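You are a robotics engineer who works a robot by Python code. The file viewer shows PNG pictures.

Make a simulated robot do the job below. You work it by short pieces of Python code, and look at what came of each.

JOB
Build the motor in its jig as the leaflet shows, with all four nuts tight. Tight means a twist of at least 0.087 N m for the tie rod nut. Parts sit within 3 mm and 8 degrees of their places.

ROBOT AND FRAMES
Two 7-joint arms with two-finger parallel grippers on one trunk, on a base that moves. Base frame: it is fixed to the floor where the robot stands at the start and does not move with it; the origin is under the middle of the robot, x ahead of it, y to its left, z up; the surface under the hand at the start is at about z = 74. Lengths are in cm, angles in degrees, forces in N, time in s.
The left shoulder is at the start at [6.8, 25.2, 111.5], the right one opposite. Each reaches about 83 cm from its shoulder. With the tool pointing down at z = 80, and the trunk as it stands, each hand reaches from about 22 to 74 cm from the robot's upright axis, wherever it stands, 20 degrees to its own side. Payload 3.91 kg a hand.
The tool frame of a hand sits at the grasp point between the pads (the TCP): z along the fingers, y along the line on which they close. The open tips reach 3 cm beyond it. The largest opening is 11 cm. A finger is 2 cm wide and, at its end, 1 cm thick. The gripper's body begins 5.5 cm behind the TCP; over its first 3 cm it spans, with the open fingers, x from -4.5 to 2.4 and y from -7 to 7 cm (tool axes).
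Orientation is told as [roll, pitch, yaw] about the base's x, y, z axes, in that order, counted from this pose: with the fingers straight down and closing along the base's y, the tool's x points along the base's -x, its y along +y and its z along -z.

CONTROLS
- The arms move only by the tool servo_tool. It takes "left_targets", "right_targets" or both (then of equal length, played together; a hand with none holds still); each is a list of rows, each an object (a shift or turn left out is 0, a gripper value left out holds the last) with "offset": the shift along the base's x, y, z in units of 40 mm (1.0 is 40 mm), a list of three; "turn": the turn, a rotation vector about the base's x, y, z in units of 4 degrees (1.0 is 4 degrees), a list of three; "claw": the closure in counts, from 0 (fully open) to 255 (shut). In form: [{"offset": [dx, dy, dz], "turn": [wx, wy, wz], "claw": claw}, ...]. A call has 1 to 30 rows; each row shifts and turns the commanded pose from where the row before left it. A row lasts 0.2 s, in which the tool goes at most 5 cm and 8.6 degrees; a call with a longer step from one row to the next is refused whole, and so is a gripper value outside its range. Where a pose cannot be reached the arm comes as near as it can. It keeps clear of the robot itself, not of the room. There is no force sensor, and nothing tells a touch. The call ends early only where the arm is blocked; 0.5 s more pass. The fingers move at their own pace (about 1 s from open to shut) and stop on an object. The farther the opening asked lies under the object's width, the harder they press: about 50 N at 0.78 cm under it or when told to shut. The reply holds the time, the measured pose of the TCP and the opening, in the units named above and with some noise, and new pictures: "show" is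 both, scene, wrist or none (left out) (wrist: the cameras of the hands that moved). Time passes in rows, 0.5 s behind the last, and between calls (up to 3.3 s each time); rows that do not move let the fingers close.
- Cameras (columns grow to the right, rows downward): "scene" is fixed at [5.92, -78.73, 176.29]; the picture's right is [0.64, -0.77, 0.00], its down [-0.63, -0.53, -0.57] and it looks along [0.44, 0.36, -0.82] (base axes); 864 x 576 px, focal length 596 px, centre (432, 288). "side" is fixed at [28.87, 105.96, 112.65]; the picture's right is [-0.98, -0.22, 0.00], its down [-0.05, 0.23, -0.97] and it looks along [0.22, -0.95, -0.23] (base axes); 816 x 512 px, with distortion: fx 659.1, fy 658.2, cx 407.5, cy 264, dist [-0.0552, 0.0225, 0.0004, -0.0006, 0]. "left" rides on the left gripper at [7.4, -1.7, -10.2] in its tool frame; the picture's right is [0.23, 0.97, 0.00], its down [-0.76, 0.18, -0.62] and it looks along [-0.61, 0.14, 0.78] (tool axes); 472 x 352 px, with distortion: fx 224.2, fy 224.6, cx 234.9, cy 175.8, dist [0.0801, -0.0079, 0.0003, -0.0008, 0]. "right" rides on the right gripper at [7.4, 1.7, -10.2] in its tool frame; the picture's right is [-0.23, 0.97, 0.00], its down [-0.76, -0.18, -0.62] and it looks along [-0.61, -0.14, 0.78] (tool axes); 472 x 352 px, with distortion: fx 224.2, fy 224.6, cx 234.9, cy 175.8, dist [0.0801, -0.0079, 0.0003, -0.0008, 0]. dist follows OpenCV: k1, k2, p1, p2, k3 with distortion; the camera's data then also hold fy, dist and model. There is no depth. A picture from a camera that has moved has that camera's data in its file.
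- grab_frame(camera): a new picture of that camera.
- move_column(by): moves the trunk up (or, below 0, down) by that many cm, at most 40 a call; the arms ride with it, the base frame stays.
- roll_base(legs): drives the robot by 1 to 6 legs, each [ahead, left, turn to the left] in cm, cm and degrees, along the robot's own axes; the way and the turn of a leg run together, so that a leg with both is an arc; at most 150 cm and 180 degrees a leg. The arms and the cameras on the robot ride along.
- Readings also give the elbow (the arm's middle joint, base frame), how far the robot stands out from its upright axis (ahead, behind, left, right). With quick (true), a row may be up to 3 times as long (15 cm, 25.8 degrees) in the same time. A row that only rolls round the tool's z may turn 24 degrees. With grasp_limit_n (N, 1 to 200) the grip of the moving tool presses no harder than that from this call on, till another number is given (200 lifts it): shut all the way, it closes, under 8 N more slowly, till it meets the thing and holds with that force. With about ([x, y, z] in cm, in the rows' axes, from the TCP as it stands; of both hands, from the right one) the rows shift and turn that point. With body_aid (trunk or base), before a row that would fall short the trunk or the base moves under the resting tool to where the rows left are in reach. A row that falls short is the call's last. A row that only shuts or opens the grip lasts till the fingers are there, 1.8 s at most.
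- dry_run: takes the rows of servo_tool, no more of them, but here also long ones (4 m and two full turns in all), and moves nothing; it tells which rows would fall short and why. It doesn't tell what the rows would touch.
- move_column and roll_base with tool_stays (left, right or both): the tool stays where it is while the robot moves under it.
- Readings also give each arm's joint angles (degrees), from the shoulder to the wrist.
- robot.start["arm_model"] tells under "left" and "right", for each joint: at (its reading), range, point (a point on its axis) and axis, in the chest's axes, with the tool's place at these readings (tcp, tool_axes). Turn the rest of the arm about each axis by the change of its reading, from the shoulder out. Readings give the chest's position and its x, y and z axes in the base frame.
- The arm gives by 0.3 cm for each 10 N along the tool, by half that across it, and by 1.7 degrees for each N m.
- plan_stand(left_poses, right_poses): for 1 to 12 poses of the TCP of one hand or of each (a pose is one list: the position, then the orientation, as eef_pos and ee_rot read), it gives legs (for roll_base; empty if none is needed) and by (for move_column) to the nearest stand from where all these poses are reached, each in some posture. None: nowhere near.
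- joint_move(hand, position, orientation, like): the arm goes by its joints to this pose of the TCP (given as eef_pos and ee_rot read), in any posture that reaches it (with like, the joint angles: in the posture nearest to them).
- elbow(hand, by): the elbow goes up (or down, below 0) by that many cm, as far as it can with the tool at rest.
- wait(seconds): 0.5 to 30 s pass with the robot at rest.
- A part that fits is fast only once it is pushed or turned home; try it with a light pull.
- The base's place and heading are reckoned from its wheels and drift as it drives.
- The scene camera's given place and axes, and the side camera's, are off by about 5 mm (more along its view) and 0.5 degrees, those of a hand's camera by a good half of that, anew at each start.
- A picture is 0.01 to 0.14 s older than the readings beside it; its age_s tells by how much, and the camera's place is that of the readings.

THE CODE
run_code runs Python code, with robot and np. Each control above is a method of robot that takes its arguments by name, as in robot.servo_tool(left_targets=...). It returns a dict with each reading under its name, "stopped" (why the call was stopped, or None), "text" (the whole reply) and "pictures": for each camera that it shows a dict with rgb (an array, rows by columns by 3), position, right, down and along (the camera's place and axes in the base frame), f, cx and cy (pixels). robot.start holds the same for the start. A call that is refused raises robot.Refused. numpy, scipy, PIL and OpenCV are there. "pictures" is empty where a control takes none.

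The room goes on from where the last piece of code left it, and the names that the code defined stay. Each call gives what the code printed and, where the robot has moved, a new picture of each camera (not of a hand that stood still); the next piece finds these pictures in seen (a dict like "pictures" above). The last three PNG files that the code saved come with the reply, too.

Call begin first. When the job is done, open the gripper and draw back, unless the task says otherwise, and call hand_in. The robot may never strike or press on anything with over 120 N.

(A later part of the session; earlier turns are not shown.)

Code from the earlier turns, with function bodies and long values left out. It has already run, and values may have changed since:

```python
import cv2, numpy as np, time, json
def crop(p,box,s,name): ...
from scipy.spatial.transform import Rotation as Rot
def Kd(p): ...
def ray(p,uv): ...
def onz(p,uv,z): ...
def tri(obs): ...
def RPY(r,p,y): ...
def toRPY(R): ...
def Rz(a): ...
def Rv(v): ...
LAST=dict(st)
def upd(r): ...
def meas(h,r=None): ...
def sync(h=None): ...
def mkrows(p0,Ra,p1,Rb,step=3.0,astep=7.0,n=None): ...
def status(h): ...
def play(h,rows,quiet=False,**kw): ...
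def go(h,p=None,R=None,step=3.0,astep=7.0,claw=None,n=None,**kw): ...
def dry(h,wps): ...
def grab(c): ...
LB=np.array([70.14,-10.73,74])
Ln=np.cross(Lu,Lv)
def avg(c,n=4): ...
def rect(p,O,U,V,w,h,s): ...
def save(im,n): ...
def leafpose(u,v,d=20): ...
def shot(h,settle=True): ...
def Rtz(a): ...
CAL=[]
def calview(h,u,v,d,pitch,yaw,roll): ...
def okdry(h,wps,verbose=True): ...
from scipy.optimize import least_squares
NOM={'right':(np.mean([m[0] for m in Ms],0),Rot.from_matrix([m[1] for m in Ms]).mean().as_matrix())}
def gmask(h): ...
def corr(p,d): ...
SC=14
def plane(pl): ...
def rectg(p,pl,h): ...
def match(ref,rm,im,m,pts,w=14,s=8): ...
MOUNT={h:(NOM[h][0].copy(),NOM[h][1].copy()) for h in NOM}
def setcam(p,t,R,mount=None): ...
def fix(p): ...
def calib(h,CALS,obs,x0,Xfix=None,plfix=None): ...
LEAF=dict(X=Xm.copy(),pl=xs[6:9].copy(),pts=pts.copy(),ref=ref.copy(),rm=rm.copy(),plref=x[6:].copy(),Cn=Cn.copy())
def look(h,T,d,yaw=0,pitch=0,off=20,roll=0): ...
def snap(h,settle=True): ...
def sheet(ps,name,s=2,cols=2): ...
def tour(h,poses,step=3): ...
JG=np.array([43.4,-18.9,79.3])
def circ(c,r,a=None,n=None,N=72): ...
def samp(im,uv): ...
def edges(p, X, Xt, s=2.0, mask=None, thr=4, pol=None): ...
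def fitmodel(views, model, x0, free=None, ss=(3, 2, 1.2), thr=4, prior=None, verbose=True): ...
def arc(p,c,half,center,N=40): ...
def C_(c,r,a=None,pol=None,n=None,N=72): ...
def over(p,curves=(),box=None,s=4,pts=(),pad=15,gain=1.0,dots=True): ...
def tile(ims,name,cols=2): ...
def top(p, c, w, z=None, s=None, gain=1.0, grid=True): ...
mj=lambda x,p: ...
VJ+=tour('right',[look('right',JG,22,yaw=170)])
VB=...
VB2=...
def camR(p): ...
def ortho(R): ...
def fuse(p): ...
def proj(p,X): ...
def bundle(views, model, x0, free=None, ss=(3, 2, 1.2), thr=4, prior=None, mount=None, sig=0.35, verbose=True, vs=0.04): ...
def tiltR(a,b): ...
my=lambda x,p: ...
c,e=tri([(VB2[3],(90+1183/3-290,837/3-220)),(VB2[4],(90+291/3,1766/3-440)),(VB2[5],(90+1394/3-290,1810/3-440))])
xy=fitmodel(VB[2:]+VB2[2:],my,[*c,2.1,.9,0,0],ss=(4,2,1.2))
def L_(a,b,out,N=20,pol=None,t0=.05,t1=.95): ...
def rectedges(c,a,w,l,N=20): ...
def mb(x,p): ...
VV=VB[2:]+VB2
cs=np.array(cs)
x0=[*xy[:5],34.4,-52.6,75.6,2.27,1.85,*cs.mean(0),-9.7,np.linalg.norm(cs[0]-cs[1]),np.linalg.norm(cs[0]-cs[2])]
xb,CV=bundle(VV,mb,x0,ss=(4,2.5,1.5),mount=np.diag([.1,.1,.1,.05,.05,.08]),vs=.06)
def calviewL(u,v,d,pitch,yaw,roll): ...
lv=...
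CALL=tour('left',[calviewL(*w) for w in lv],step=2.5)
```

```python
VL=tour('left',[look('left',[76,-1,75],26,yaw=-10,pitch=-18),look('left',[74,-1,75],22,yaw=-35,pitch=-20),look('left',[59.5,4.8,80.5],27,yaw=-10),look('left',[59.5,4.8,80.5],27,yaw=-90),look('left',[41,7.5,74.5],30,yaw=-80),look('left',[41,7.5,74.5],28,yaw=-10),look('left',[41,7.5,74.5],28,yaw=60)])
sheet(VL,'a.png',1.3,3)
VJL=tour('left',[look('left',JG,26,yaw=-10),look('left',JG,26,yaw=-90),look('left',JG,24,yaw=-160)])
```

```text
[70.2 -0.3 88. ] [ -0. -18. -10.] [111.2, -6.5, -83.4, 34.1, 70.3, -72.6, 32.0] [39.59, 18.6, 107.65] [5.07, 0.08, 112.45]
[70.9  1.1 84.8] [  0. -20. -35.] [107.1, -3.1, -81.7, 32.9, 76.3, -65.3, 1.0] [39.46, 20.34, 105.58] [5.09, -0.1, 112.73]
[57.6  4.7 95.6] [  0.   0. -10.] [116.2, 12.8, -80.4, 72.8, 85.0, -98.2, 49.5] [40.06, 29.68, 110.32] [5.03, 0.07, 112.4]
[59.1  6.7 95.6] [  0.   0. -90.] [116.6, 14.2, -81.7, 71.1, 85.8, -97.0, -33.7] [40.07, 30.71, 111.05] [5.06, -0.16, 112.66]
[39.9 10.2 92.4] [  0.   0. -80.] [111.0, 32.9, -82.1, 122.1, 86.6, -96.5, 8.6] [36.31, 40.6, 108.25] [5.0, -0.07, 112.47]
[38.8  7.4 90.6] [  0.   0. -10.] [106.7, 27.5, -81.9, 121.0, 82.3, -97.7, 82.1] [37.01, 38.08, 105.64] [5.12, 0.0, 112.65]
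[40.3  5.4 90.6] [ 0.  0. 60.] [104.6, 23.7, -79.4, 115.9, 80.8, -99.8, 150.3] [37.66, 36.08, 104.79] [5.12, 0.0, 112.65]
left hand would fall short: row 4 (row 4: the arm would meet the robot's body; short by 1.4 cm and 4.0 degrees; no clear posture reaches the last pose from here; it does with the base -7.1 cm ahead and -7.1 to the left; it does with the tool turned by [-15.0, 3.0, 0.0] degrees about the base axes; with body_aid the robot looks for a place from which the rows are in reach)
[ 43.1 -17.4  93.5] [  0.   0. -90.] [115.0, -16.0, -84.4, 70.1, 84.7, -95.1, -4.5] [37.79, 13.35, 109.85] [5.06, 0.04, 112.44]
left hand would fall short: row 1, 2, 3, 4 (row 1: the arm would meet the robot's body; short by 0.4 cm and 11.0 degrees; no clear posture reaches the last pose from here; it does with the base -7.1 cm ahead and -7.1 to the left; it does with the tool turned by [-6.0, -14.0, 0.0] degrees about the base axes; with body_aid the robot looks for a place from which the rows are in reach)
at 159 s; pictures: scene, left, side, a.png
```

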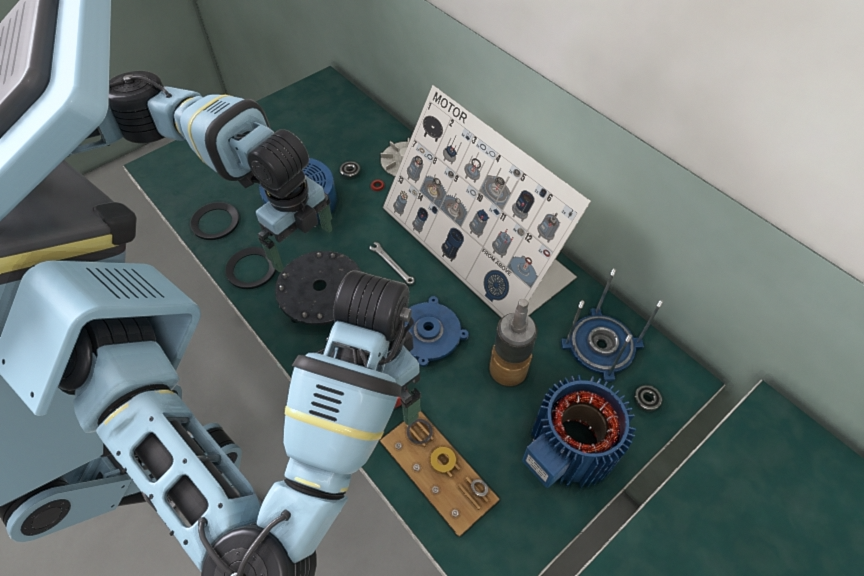

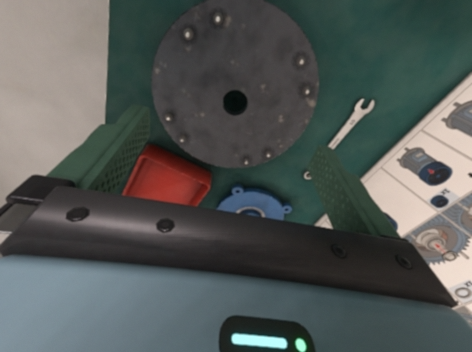

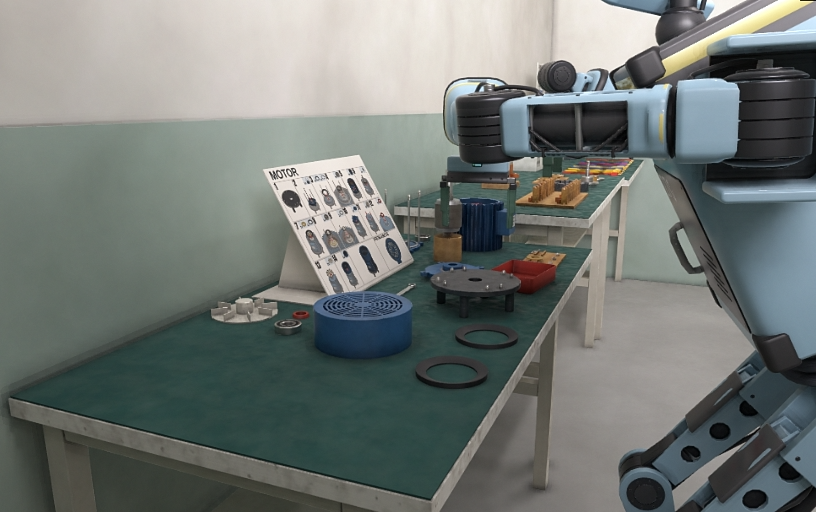

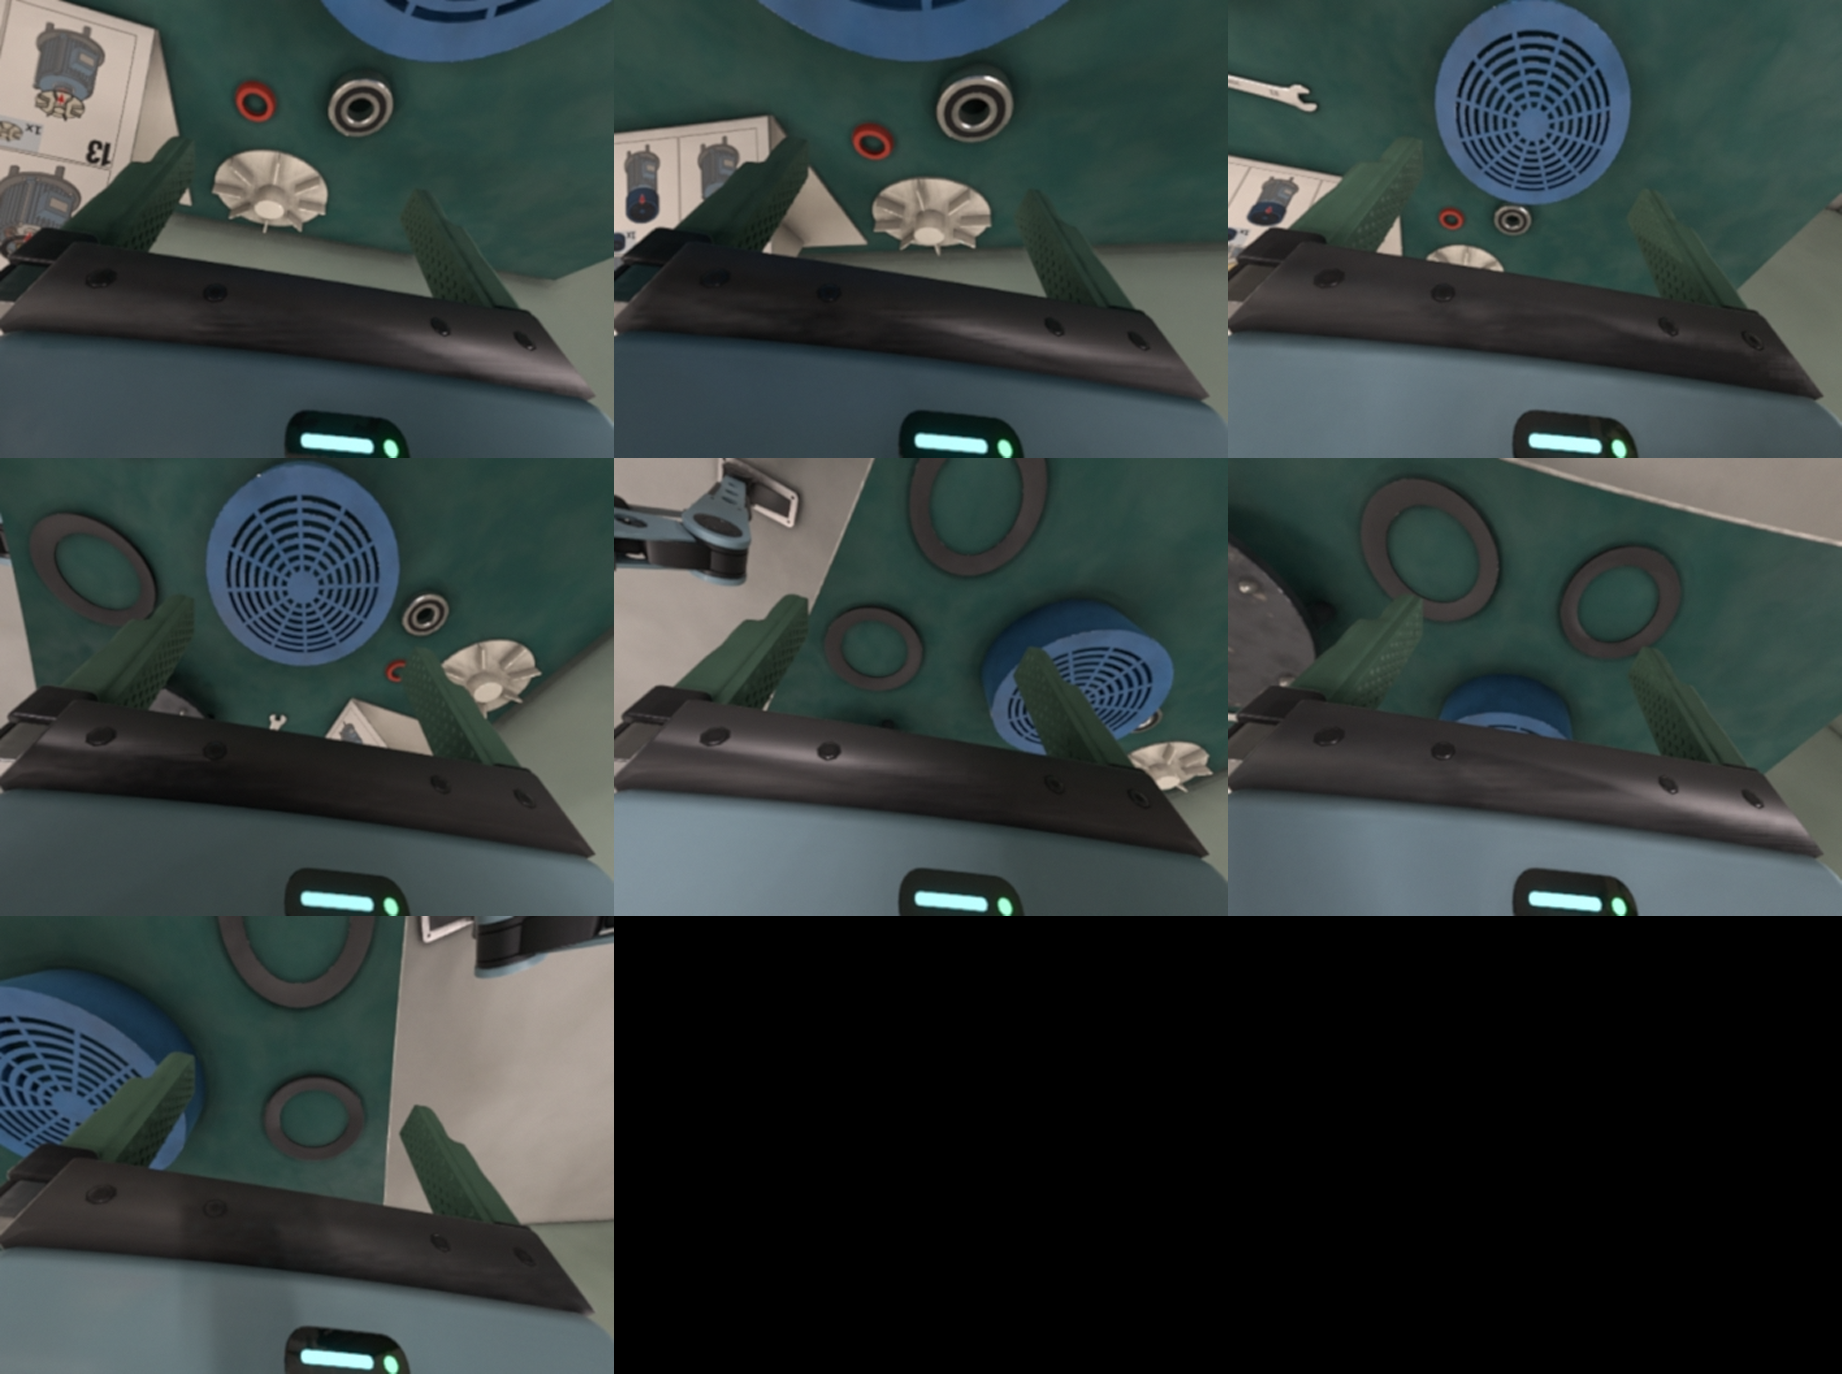

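```python
def claw(h,c,n=2,**kw):
    r=play(h,[{'claw':int(c)}]+[{}]*n,quiet=True,**kw); return LAST[h+'_finger_gap']
FV={}
go('left',[50,0,98],[0,-20,-50],quiet=True)
go('left',*calview('left',10,15,26,-40,-35,0),quiet=True)
FV['left']=[]
for c in(0,64,128,192,232,255):
    print(c,claw('left',c)); FV['left'].append(snap('left',False))
claw('left',0)
go('left',[45,15,100],[0,-10,-30],quiet=True)
go('right',[45,-35,102],[0,-20,-10],quiet=True)
go('right',*calview('right',28,10,24,-40,-10,0),quiet=True)
FV['right']=[]
for c in(0,64,128,192,232,255):
    print(c,claw('right',c)); FV['right'].append(snap('right',False))
sheet([p['rgb'][90:240,100:380] for p in FV['right']],'a.png',3,2)
sheet([p['rgb'][90:240,100:380] for p in FV['left']],'b.png',3,2)
```

```text
0 10.96
64 8.19
128 5.52
192 2.69
232 1.02
255 0.0
0 11.01
64 8.22
128 5.5
192 2.7
232 0.98
255 0.0
at 186 s; pictures: scene, right, left, side, a.png, b.png
```

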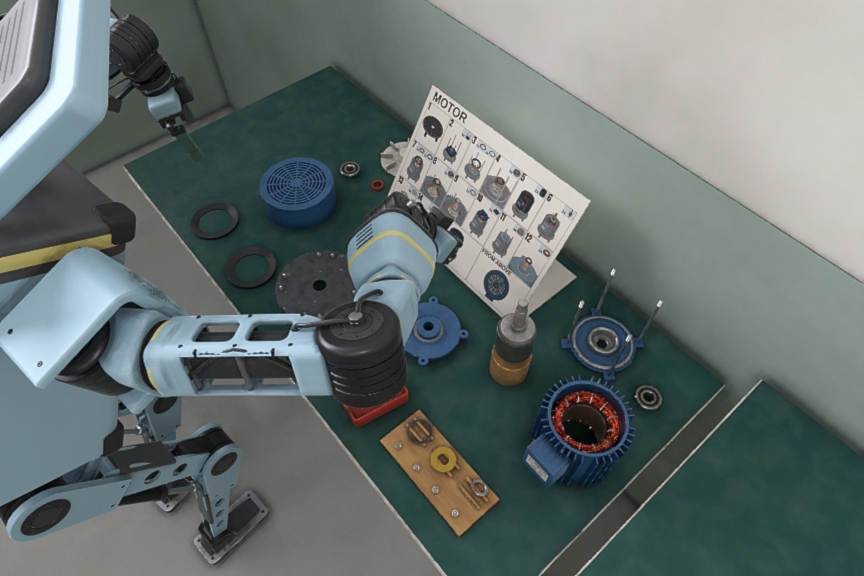

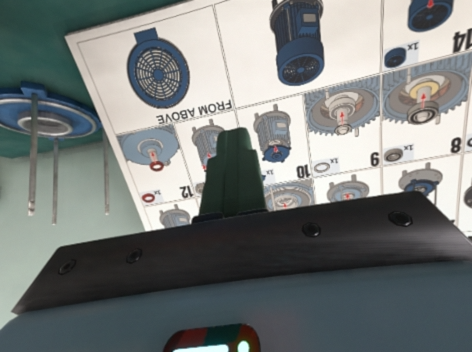

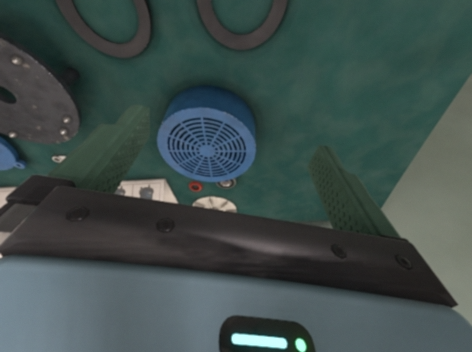

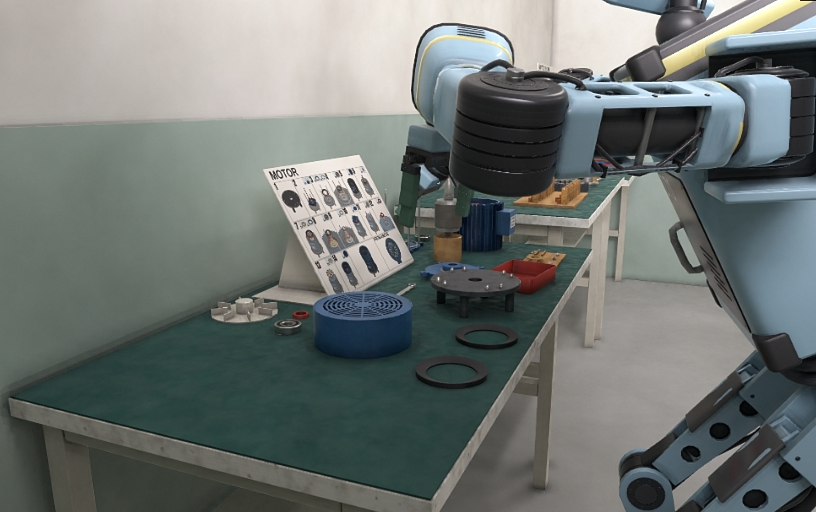

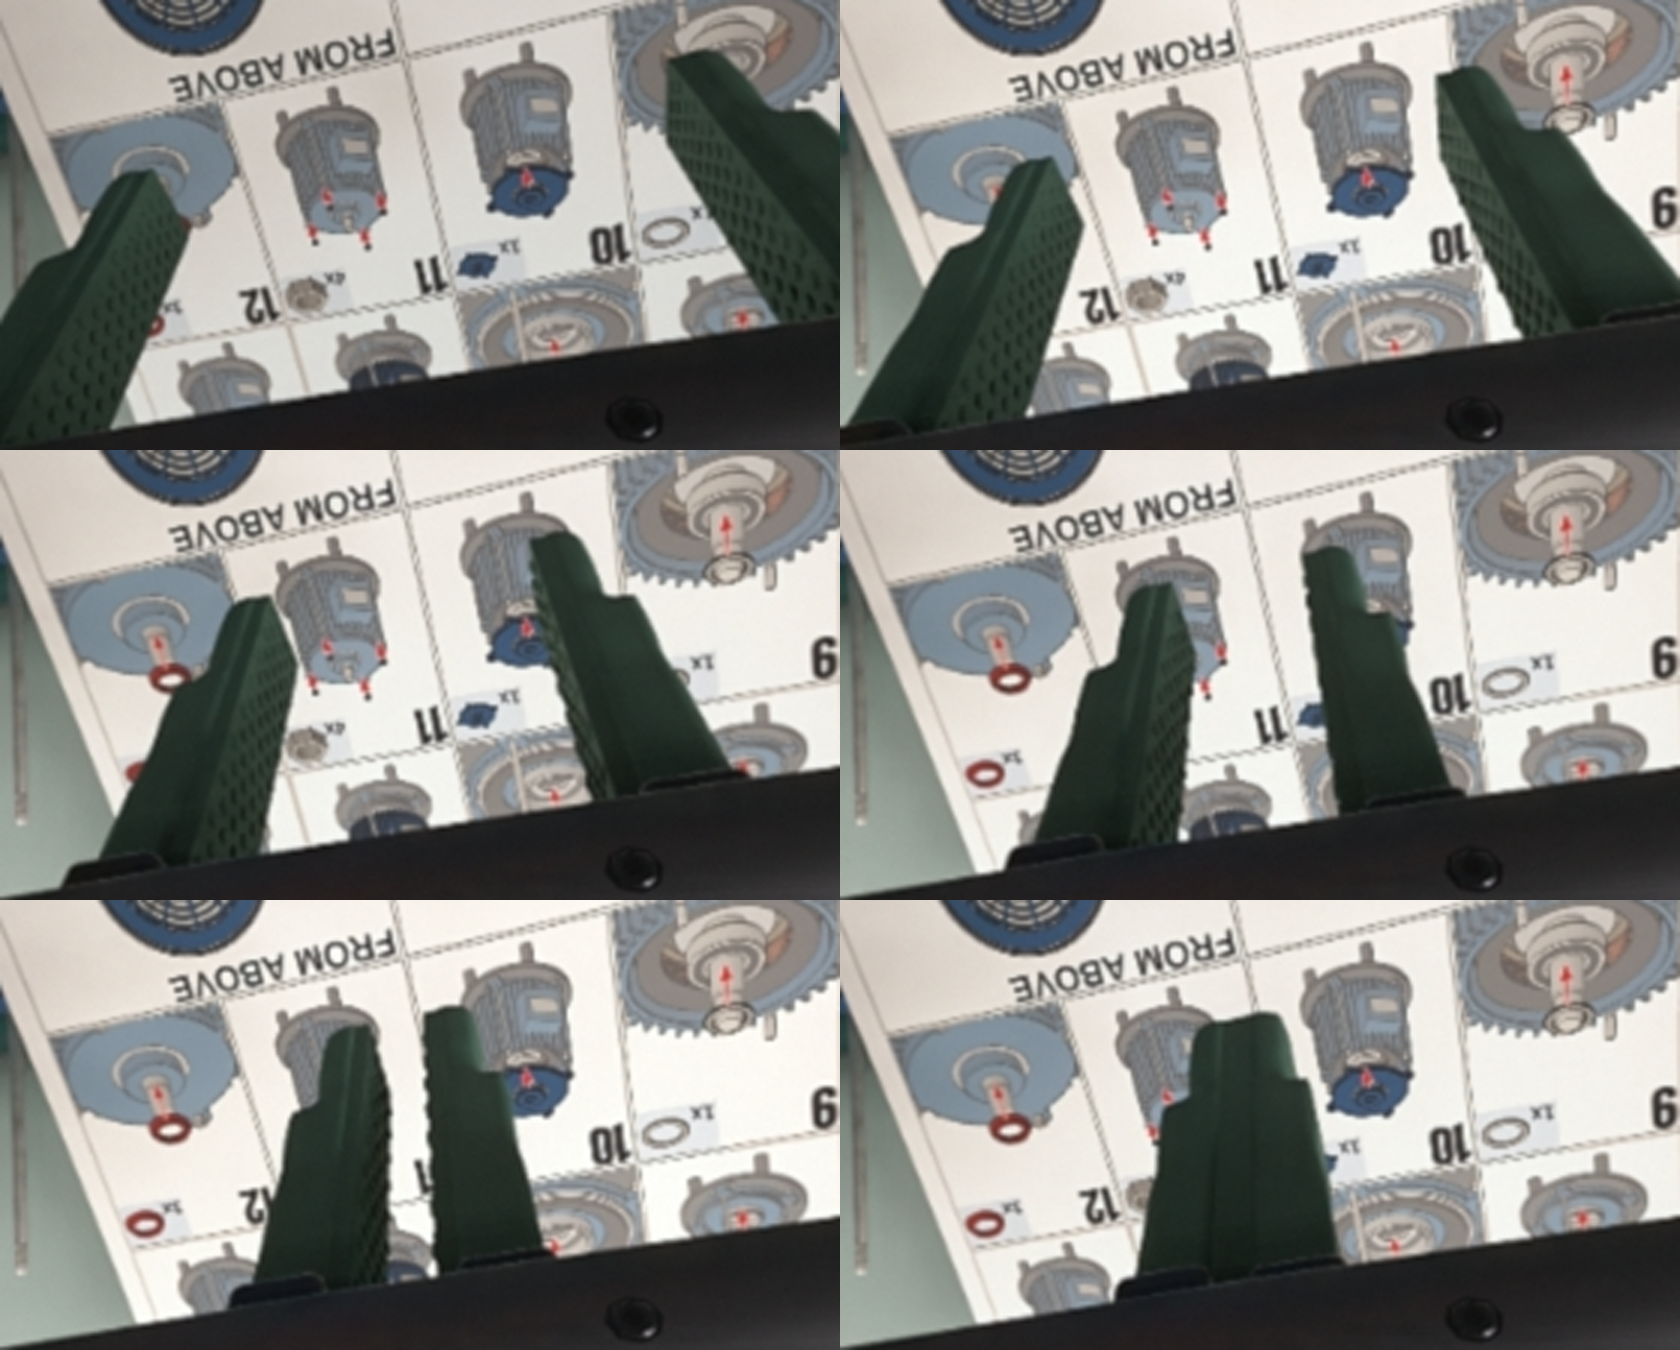

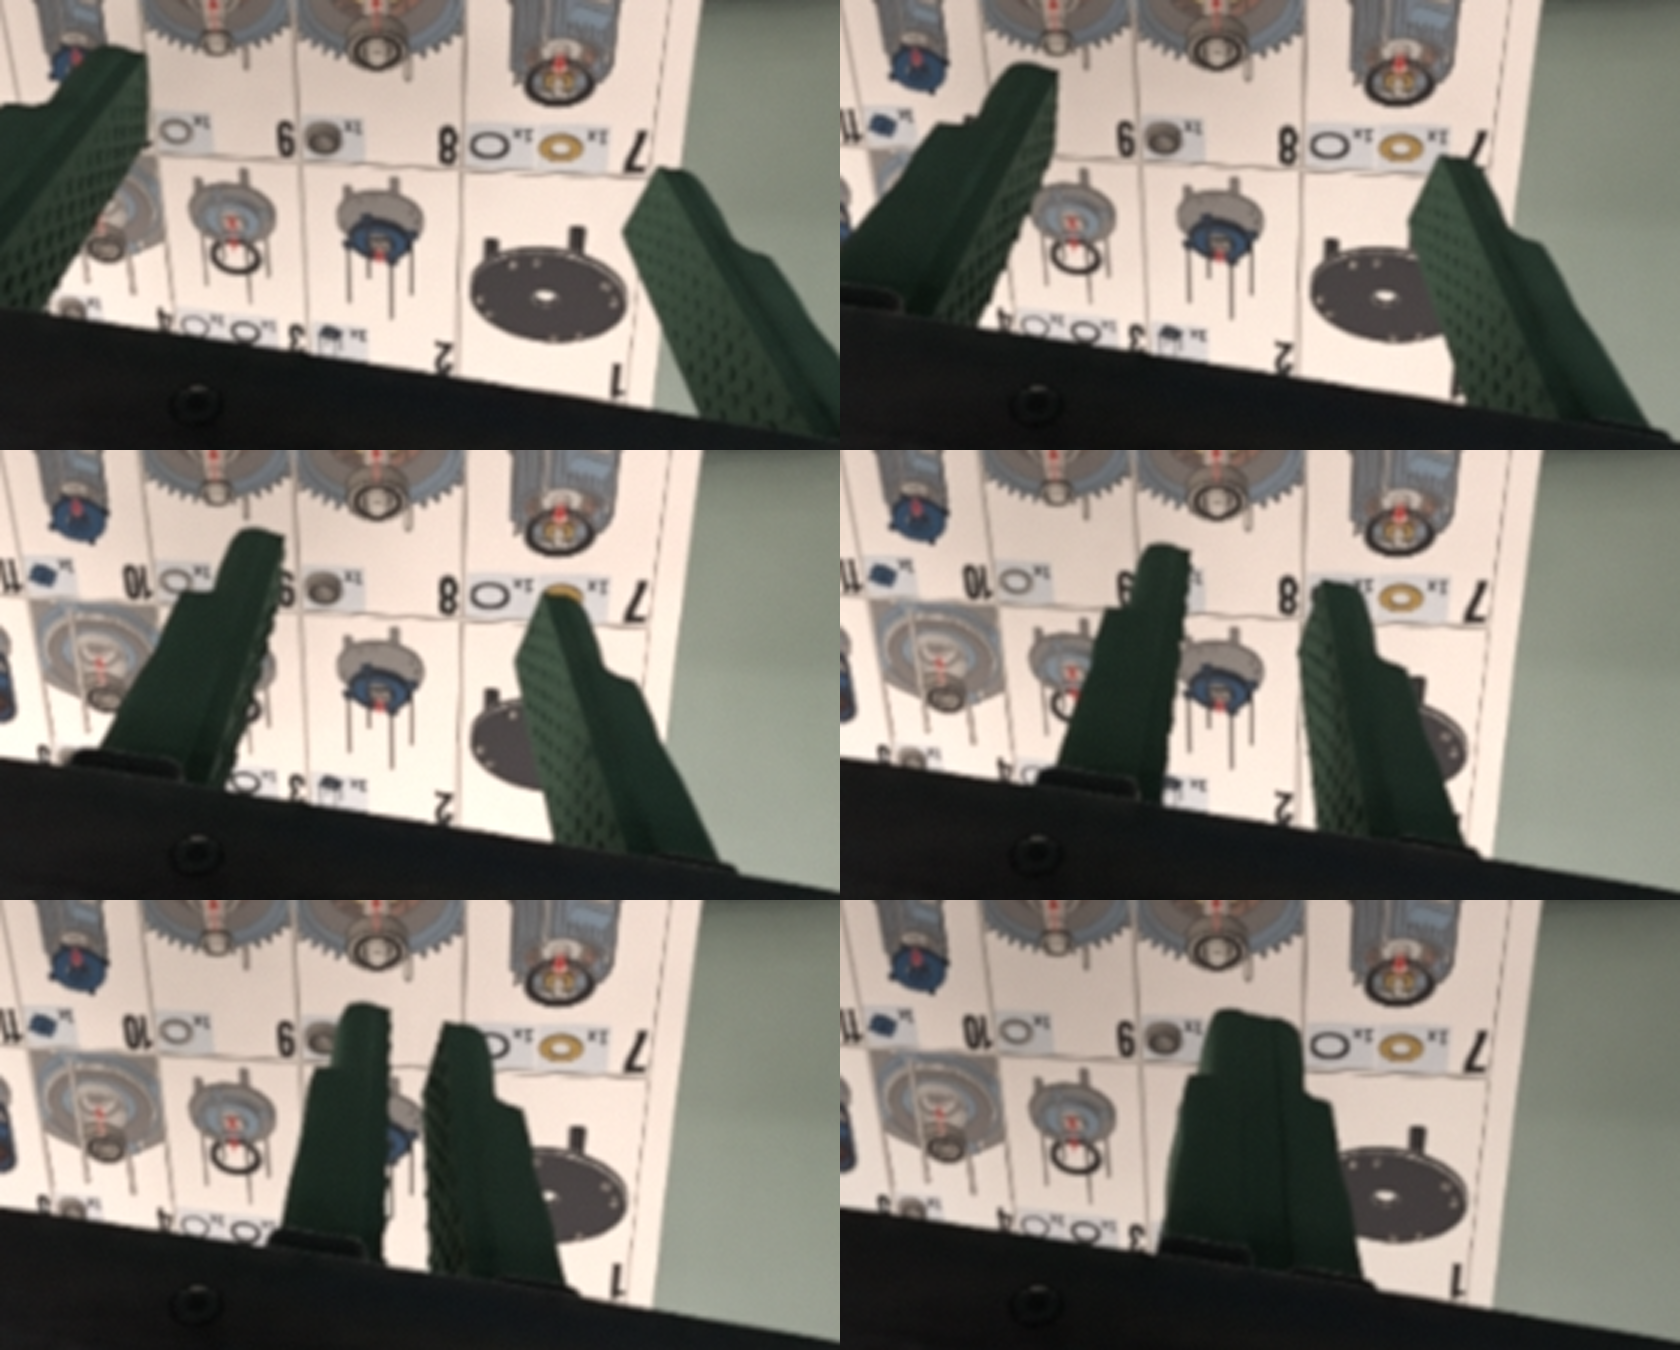

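```python
Ms=[(p['tR'].T@(p['raw']['position']-p['tp'])) for p in CALL+VL+VJL+FV['left']];print('nom L',np.round(np.mean(Ms,0),3),np.std(Ms,0))
Ms=[(p['tR'].T@(p.get('raw',p)['position']-p['tp'])) for p in CAL+VJ+VB+VB2+FV['right']];print('nom R',np.round(np.mean(Ms,0),3),np.std(Ms,0))
def leafobs(p,s=10):
    g,mm=rectg(p,LEAF['pl'],p.get('hand','x'))
    o=np.array(match(LEAF['ref'],LEAF['rm'],g,mm,LEAF['pts'],s=s))
    O,U,V=plane(LEAF['pl'])
    return (o[:,0].astype(int),proj(p,O+o[:,1:2]/SC*U+o[:,2:3]/SC*V)) if len(o)>5 else None
ALL=[fix(p) for p in CAL]+[fix(p) for p in CALL]+[fix(FV['right'][0]),fix(FV['left'][0])]
OB=[leafobs(p,12) for p in ALL];print([0 if o is None else len(o[0]) for o in OB])
ALL,OB=zip(*[(p,o) for p,o in zip(ALL,OB) if o is not None]);n=len(ALL);F=[fuse(p) for p in ALL]
def cams2(x):
    M={h:(NOM[h][0]+x[6*k:6*k+3],Rv(x[6*k+3:6*k+6])@NOM[h][1]) for k,h in enumerate(('right','left'))}
    return [setcam(p,F[i][0]+x[15+6*i:18+6*i],Rv(x[18+6*i:21+6*i])@F[i][1],M[p['hand']]) for i,p in enumerate(ALL)],M
NR=[np.c_[cv2.undistortPointsIter(o[1].reshape(-1,1,2),*Kd(p),None,None,(3,50,1e-10)).reshape(-1,2),np.ones(len(o[0]))] for p,o in zip(ALL,OB)]
def res2(x,ret=False):
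    C,M=cams2(x);O,U,V=plane(x[12:15]);N=np.cross(U,V);Sx=np.zeros((len(LEAF['pts']),3));Cn=np.zeros(len(Sx))
    for q,o,nr in zip(C,OB,NR):
        v=nr@camR(q).T;X=q['position']+v*(((O-q['position'])@N)/(v@N))[:,None];Sx[o[0]]+=X;Cn[o[0]]+=1
    Xm=Sx/np.maximum(Cn,1)[:,None]
    e=np.concatenate([(proj(q,Xm[o[0]])-o[1]).ravel() for q,o in zip(C,OB)])
    if ret: return e,Xm,Cn,C,M
    e=e/.2;e=np.sign(e)*np.sqrt(2*(np.sqrt(1+e*e)-1))
    return np.r_[e,x[15:]/.042,x[:12]/.35,(NOM['right'][0][:2]+x[:2]-[7.515,1.60])/.04]
sol=least_squares(res2,np.r_[np.zeros(12),LEAF['pl'],np.zeros(6*n)],max_nfev=30);x2=sol.x
sd=np.sqrt(np.diag(np.linalg.inv(sol.jac.T@sol.jac)));e,Xm2,Cn2,C2,M2=res2(x2,True)
print(np.round(x2[:15],3).tolist(),'\n',np.round(sd[:15],3).tolist(),np.median(abs(e))*1.48,np.round(x2[15:].reshape(-1,6).std(0),3).tolist())
print({h:np.round(M2[h][0],3).tolist() for h in M2})
def toolcam(p,M=None):
    return setcam(p,np.zeros(3),np.eye(3),M)
tips={'right':[(11.0,-1,0,152,171),(11.0,1,0,667,59),(11.0,-1,1,189,226),(11.0,1,1,668,139),(8.24,-1,0,209,159),(8.24,1,0,597,74),(8.24,-1,1,244,223),(8.24,1,1,601,152),(5.48,-1,0,269,148),(5.48,1,0,531,89),(5.48,-1,1,297,211),(2.72,-1,0,331,135),(2.72,1,0,464,102),(2.72,-1,1,355,205)],
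'left':[(11.0,-1,0,146,54),(11.0,1,0,660,168),(11.0,1,1,622,232),(11.0,-1,1,148,135),(8.24,-1,0,218,70),(8.24,1,0,602,156),(8.24,1,1,570,221),(5.48,-1,0,285,86),(5.48,1,0,543,144),(5.48,1,1,516,210),(2.72,-1,0,351,99),(2.72,1,0,481,131),(2.72,1,1,459,198)]}
for h in tips:
    tc=toolcam(FV[h][0],M2[h])
    f=lambda y:np.concatenate([proj(tc,[y[0]+(1-2*far)*y[3],y[1]+sg*g/2,y[2]])-[100+(a+.5)/3-.5,90+(b+.5)/3-.5] for g,sg,far,a,b in tips[h]])
    s_=least_squares(f,[0,0,3,1]);print(h,'tip centre x,y,z, halfwidth',np.round(s_.x,3),np.std(s_.fun))
```

```text
nom L [  7.29  -1.69 -10.28] [0.08 0.09 0.1 ]
nom R [  7.33   1.74 -10.17] [0.07 0.11 0.09]
[116, 70, 123, 126, 125, 106, 110, 90, 120, 99, 68, 104, 65, 117, 127, 98, 118, 136, 121, 105, 72, 119, 113, 94, 114, 99, 63, 106]
[0.159, -0.031, -0.136, -0.233, -0.309, -0.153, 0.101, -0.142, -0.257, -0.207, -0.182, -0.281, 0.2, -1.102, 0.03] 
 [0.022, 0.015, 0.072, 0.019, 0.02, 0.043, 0.023, 0.017, 0.076, 0.017, 0.019, 0.045, 0.043, 0.02, 0.019] 0.06235559064094048 [0.042, 0.04, 0.04, 0.034, 0.027, 0.033]
{'right': [7.514, 1.669, -10.306], 'left': [7.456, -1.842, -10.427]}
right tip centre x,y,z, halfwidth [0.25 0.06 2.52 0.89] 0.8529071556270692
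left tip centre x,y,z, halfwidth [ 0.26 -0.03  2.5   0.9 ] 0.5196830270612459
at 186 s; pictures: none, as the robot has not moved
```

```python
MOUNT.update(M2); LEAF['pl2']=x2[12:15].copy(); LEAF['X2']=Xm2.copy(); LEAF['Cn2']=Cn2.copy()
for h in tips:
    tc=toolcam(FV[h][0],M2[h])
    f=lambda y:np.concatenate([proj(tc,[y[0]+(1-2*far)*y[3],y[1]+sg*(g/2+y[4]),y[2]])-[100+(a+.5)/3-.5,90+(b+.5)/3-.5] for g,sg,far,a,b in tips[h]])
    s_=least_squares(f,[0,0,3,1,0]);print(h,'tip centre x,y,z, halfwidth, dy',np.round(s_.x,3),np.std(s_.fun))
claw('right',128)
go('right',[48,-18,98],[0,0,0],quiet=True)
def aim(h,T,d,az,el,off=20):
    # camera at distance d from T, looking along azimuth az, el degrees below the horizon
    return look(h,T,d,yaw=az,pitch=-(90-el-off),off=off)
q,R=aim('left',[48,-18,97],24,-60,25);print(q,toRPY(R),q+R@MOUNT['left'][0])
okdry('left',[(q,R)])
```

```text
right tip centre x,y,z, halfwidth, dy [0.03 0.02 2.92 0.91 0.13] 0.6649135138986068
left tip centre x,y,z, halfwidth, dy [0.09 0.01 2.79 0.92 0.1 ] 0.30599105200250976
[ 43.45 -10.19 105.01] [  0. -45. -60.] [ 35.53  -0.16 107.11]
at 189 s; pictures: scene, right, side
```

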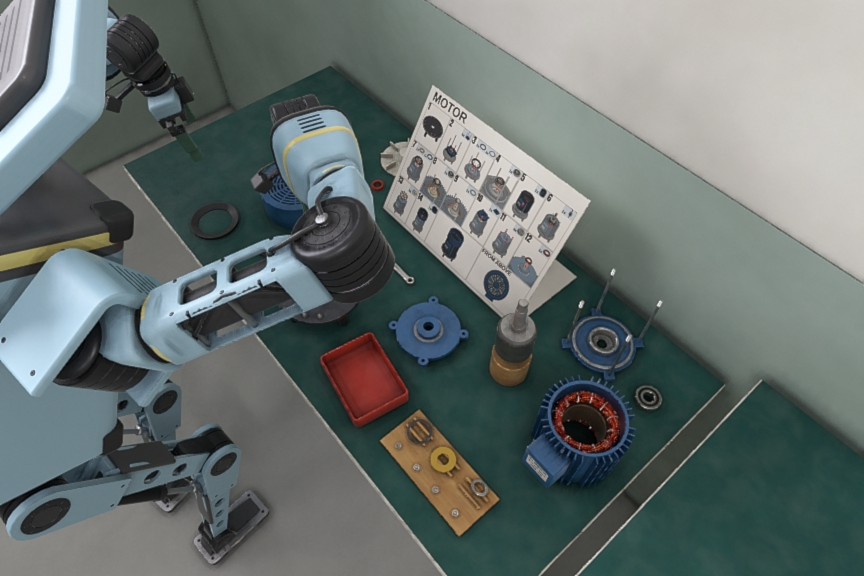

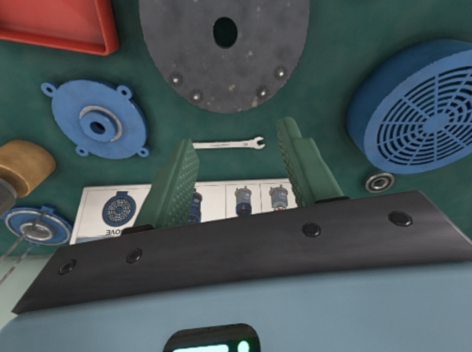

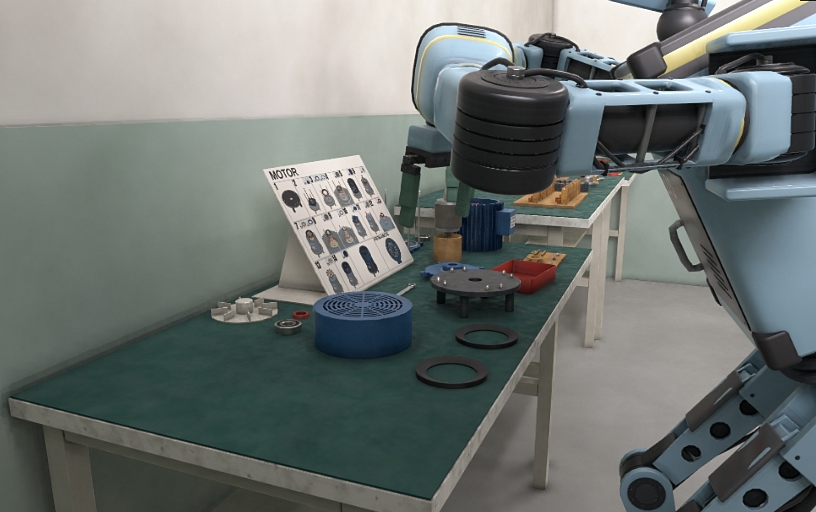

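```python
go('right',[48,-20,96],[0,0,110],quiet=True)
q,R=aim('left',[48,-20,95],31,-70,18,off=14);print(q,toRPY(R),q+R@MOUNT['left'][0])
if okdry('left',[(q,R)]):
    go('left',q,R,step=2)
    pl_=snap('left');pr_=snap('right',False)
    T,Rr=pr_['T'],pr_['R']
    im=rect(pl_,T+Rr@[0,-9,-12],Rr[:,1],Rr[:,2],18,17,50).copy()
    for zz in range(-11,5):
        cv2.line(im,(0,(zz+12)*50),(15,(zz+12)*50),(255,255,0),1);cv2.putText(im,str(zz),(18,(zz+12)*50+4),0,.5,(255,255,0),1)
    for yy in range(-8,9):
        cv2.line(im,((yy+9)*50,835),((yy+9)*50,850),(255,255,0),1);cv2.putText(im,str(yy),((yy+9)*50-6,830),0,.5,(255,255,0),1)
    save(im,'a.png')
```

```text
[ 42.42  -4.32 105.36] [  0. -58. -70.] [ 36.31   7.07 104.56]
left pos [ 42.48  -4.5  105.34] rpy [  0.1 -57.9 -69.9] gap 11.0 err [ 0.06 -0.18 -0.02] [ 0.11 -0.02  0.18] J [101.3, 29.8, -64.6, 127.7, 63.9, -59.0, 26.5] t 195.5
at 196 s; pictures: scene, right, left, side, a.png
```

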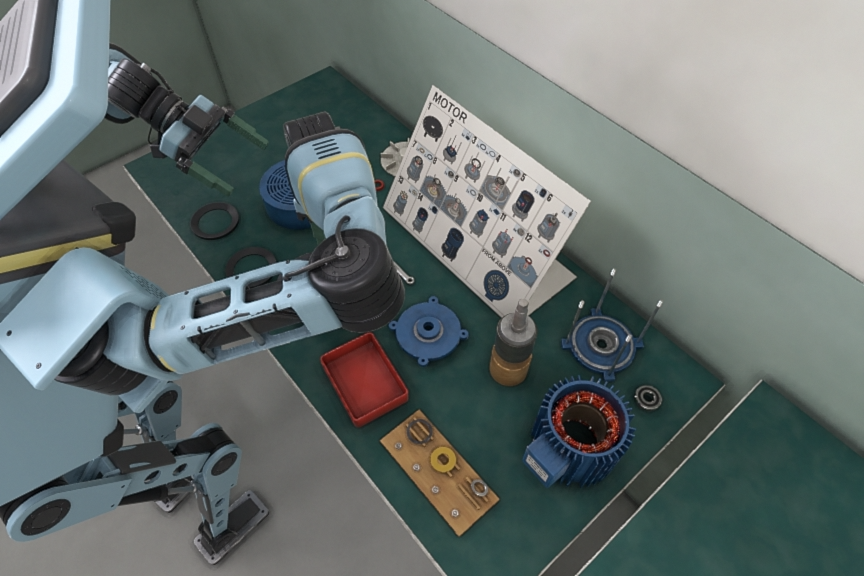

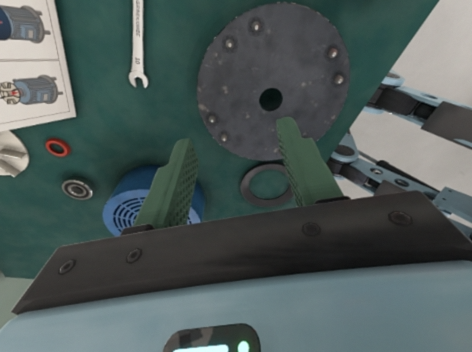

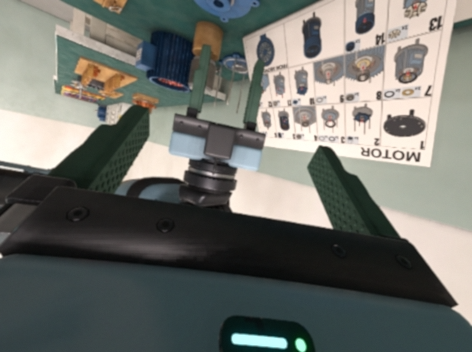

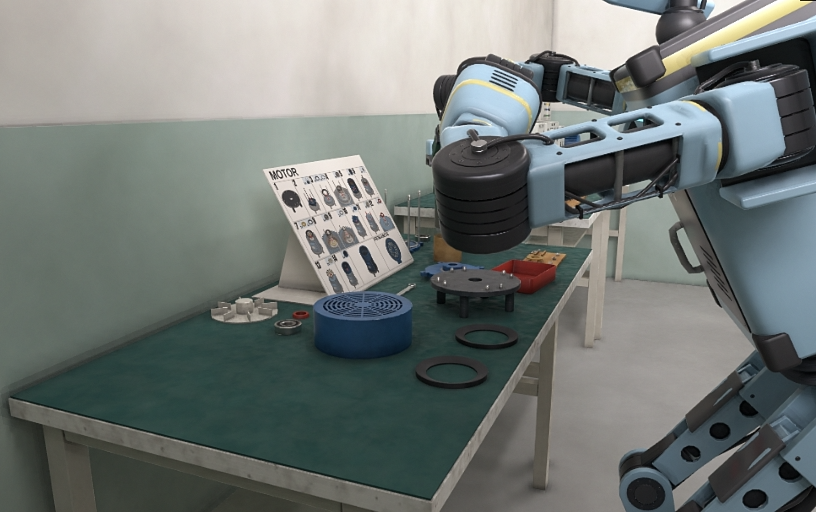

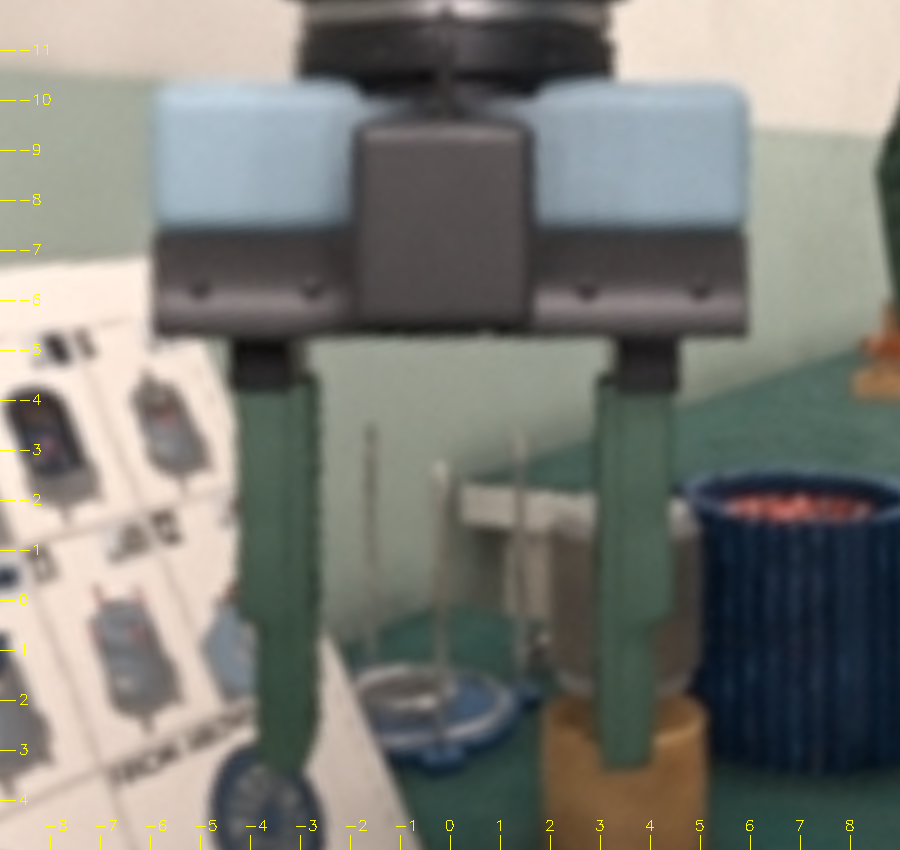

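```python
go('left',[40,25,108],[0,-20,-30],quiet=True)
claw('right',0)
GM={h:gmask(h) for h in('left','right')}
def refix(L):
    for i,p in enumerate(L):
        L[i]=fix(p); L[i]['mask']=GM[p['hand']]
for L in(VL,VJL,VJ,VB,VB2,CALL): refix(L)
def inner(p,c,r,z0,z1,N=24):
    # a hole: near half at the top edge; far half also top edge
    return C_([c[0],c[1],z1],r,N=N)
def ringm(x,p,N=48):
    # x,y,ztop,ro,ri,zbot : silhouette of an upright ring
    c=np.array(x[:3]);b=np.array([x[0],x[1],x[5]])
    return [C_(c,x[3],arc(p,c,70,180,N//2)),C_(b,x[3],arc(p,c,60,0,N//2)),C_(c,x[4],arc(p,c,70,0,N//2))]
out=[]
for nm,c,vs in[('ringA',[42.6,15.2],[VL[4],VL[5],VL[6]]),('ringB',[38.7,-1.1],[VL[3],VL[4],VL[5],VL[6],VJ[2]])]:
    print(nm);x_,cv=bundle(vs,ringm,[*c,74.6,5.1,3.5,74],ss=(6,4,2,1.2),prior=lambda z:[(z[5]-74)/.1])
    out+=[over(p,ringm(x_,p),s=450,gain=1.5) for p in cv[-3:]];globals()['x'+nm]=x_
tile(out,'a.png',3)
tile([top(p,[78,-1,75],24) for p in(VL[0],VL[1],VL[3],CALL[5])],'b.png')
tile([top(p,[51.4,-40,75.3],18) for p in VB[:2]],'c.png')
```

```text
ringA
fit [42.69, 15.779, 74.082, 5.497, 3.96, 74.391] 
 sd [0.031, 0.033, 0.078, 0.02, 0.014, 0.067] n [44, 52, 63] mad px 0.242 view corr [0.009, 0.075, 0.011, 0.027, 0.002, 0.004]
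ringB
fit [39.168, -0.994, 74.705, 5.368, 3.945, 74.608] 
 sd [0.021, 0.022, 0.048, 0.016, 0.014, 0.042] n [42, 51, 59, 23, 43] mad px 0.171 view corr [0.047, 0.041, 0.018, 0.019, 0.014, 0.008]
at 200 s; pictures: scene, right, left, side, a.png, b.png, c.png
```

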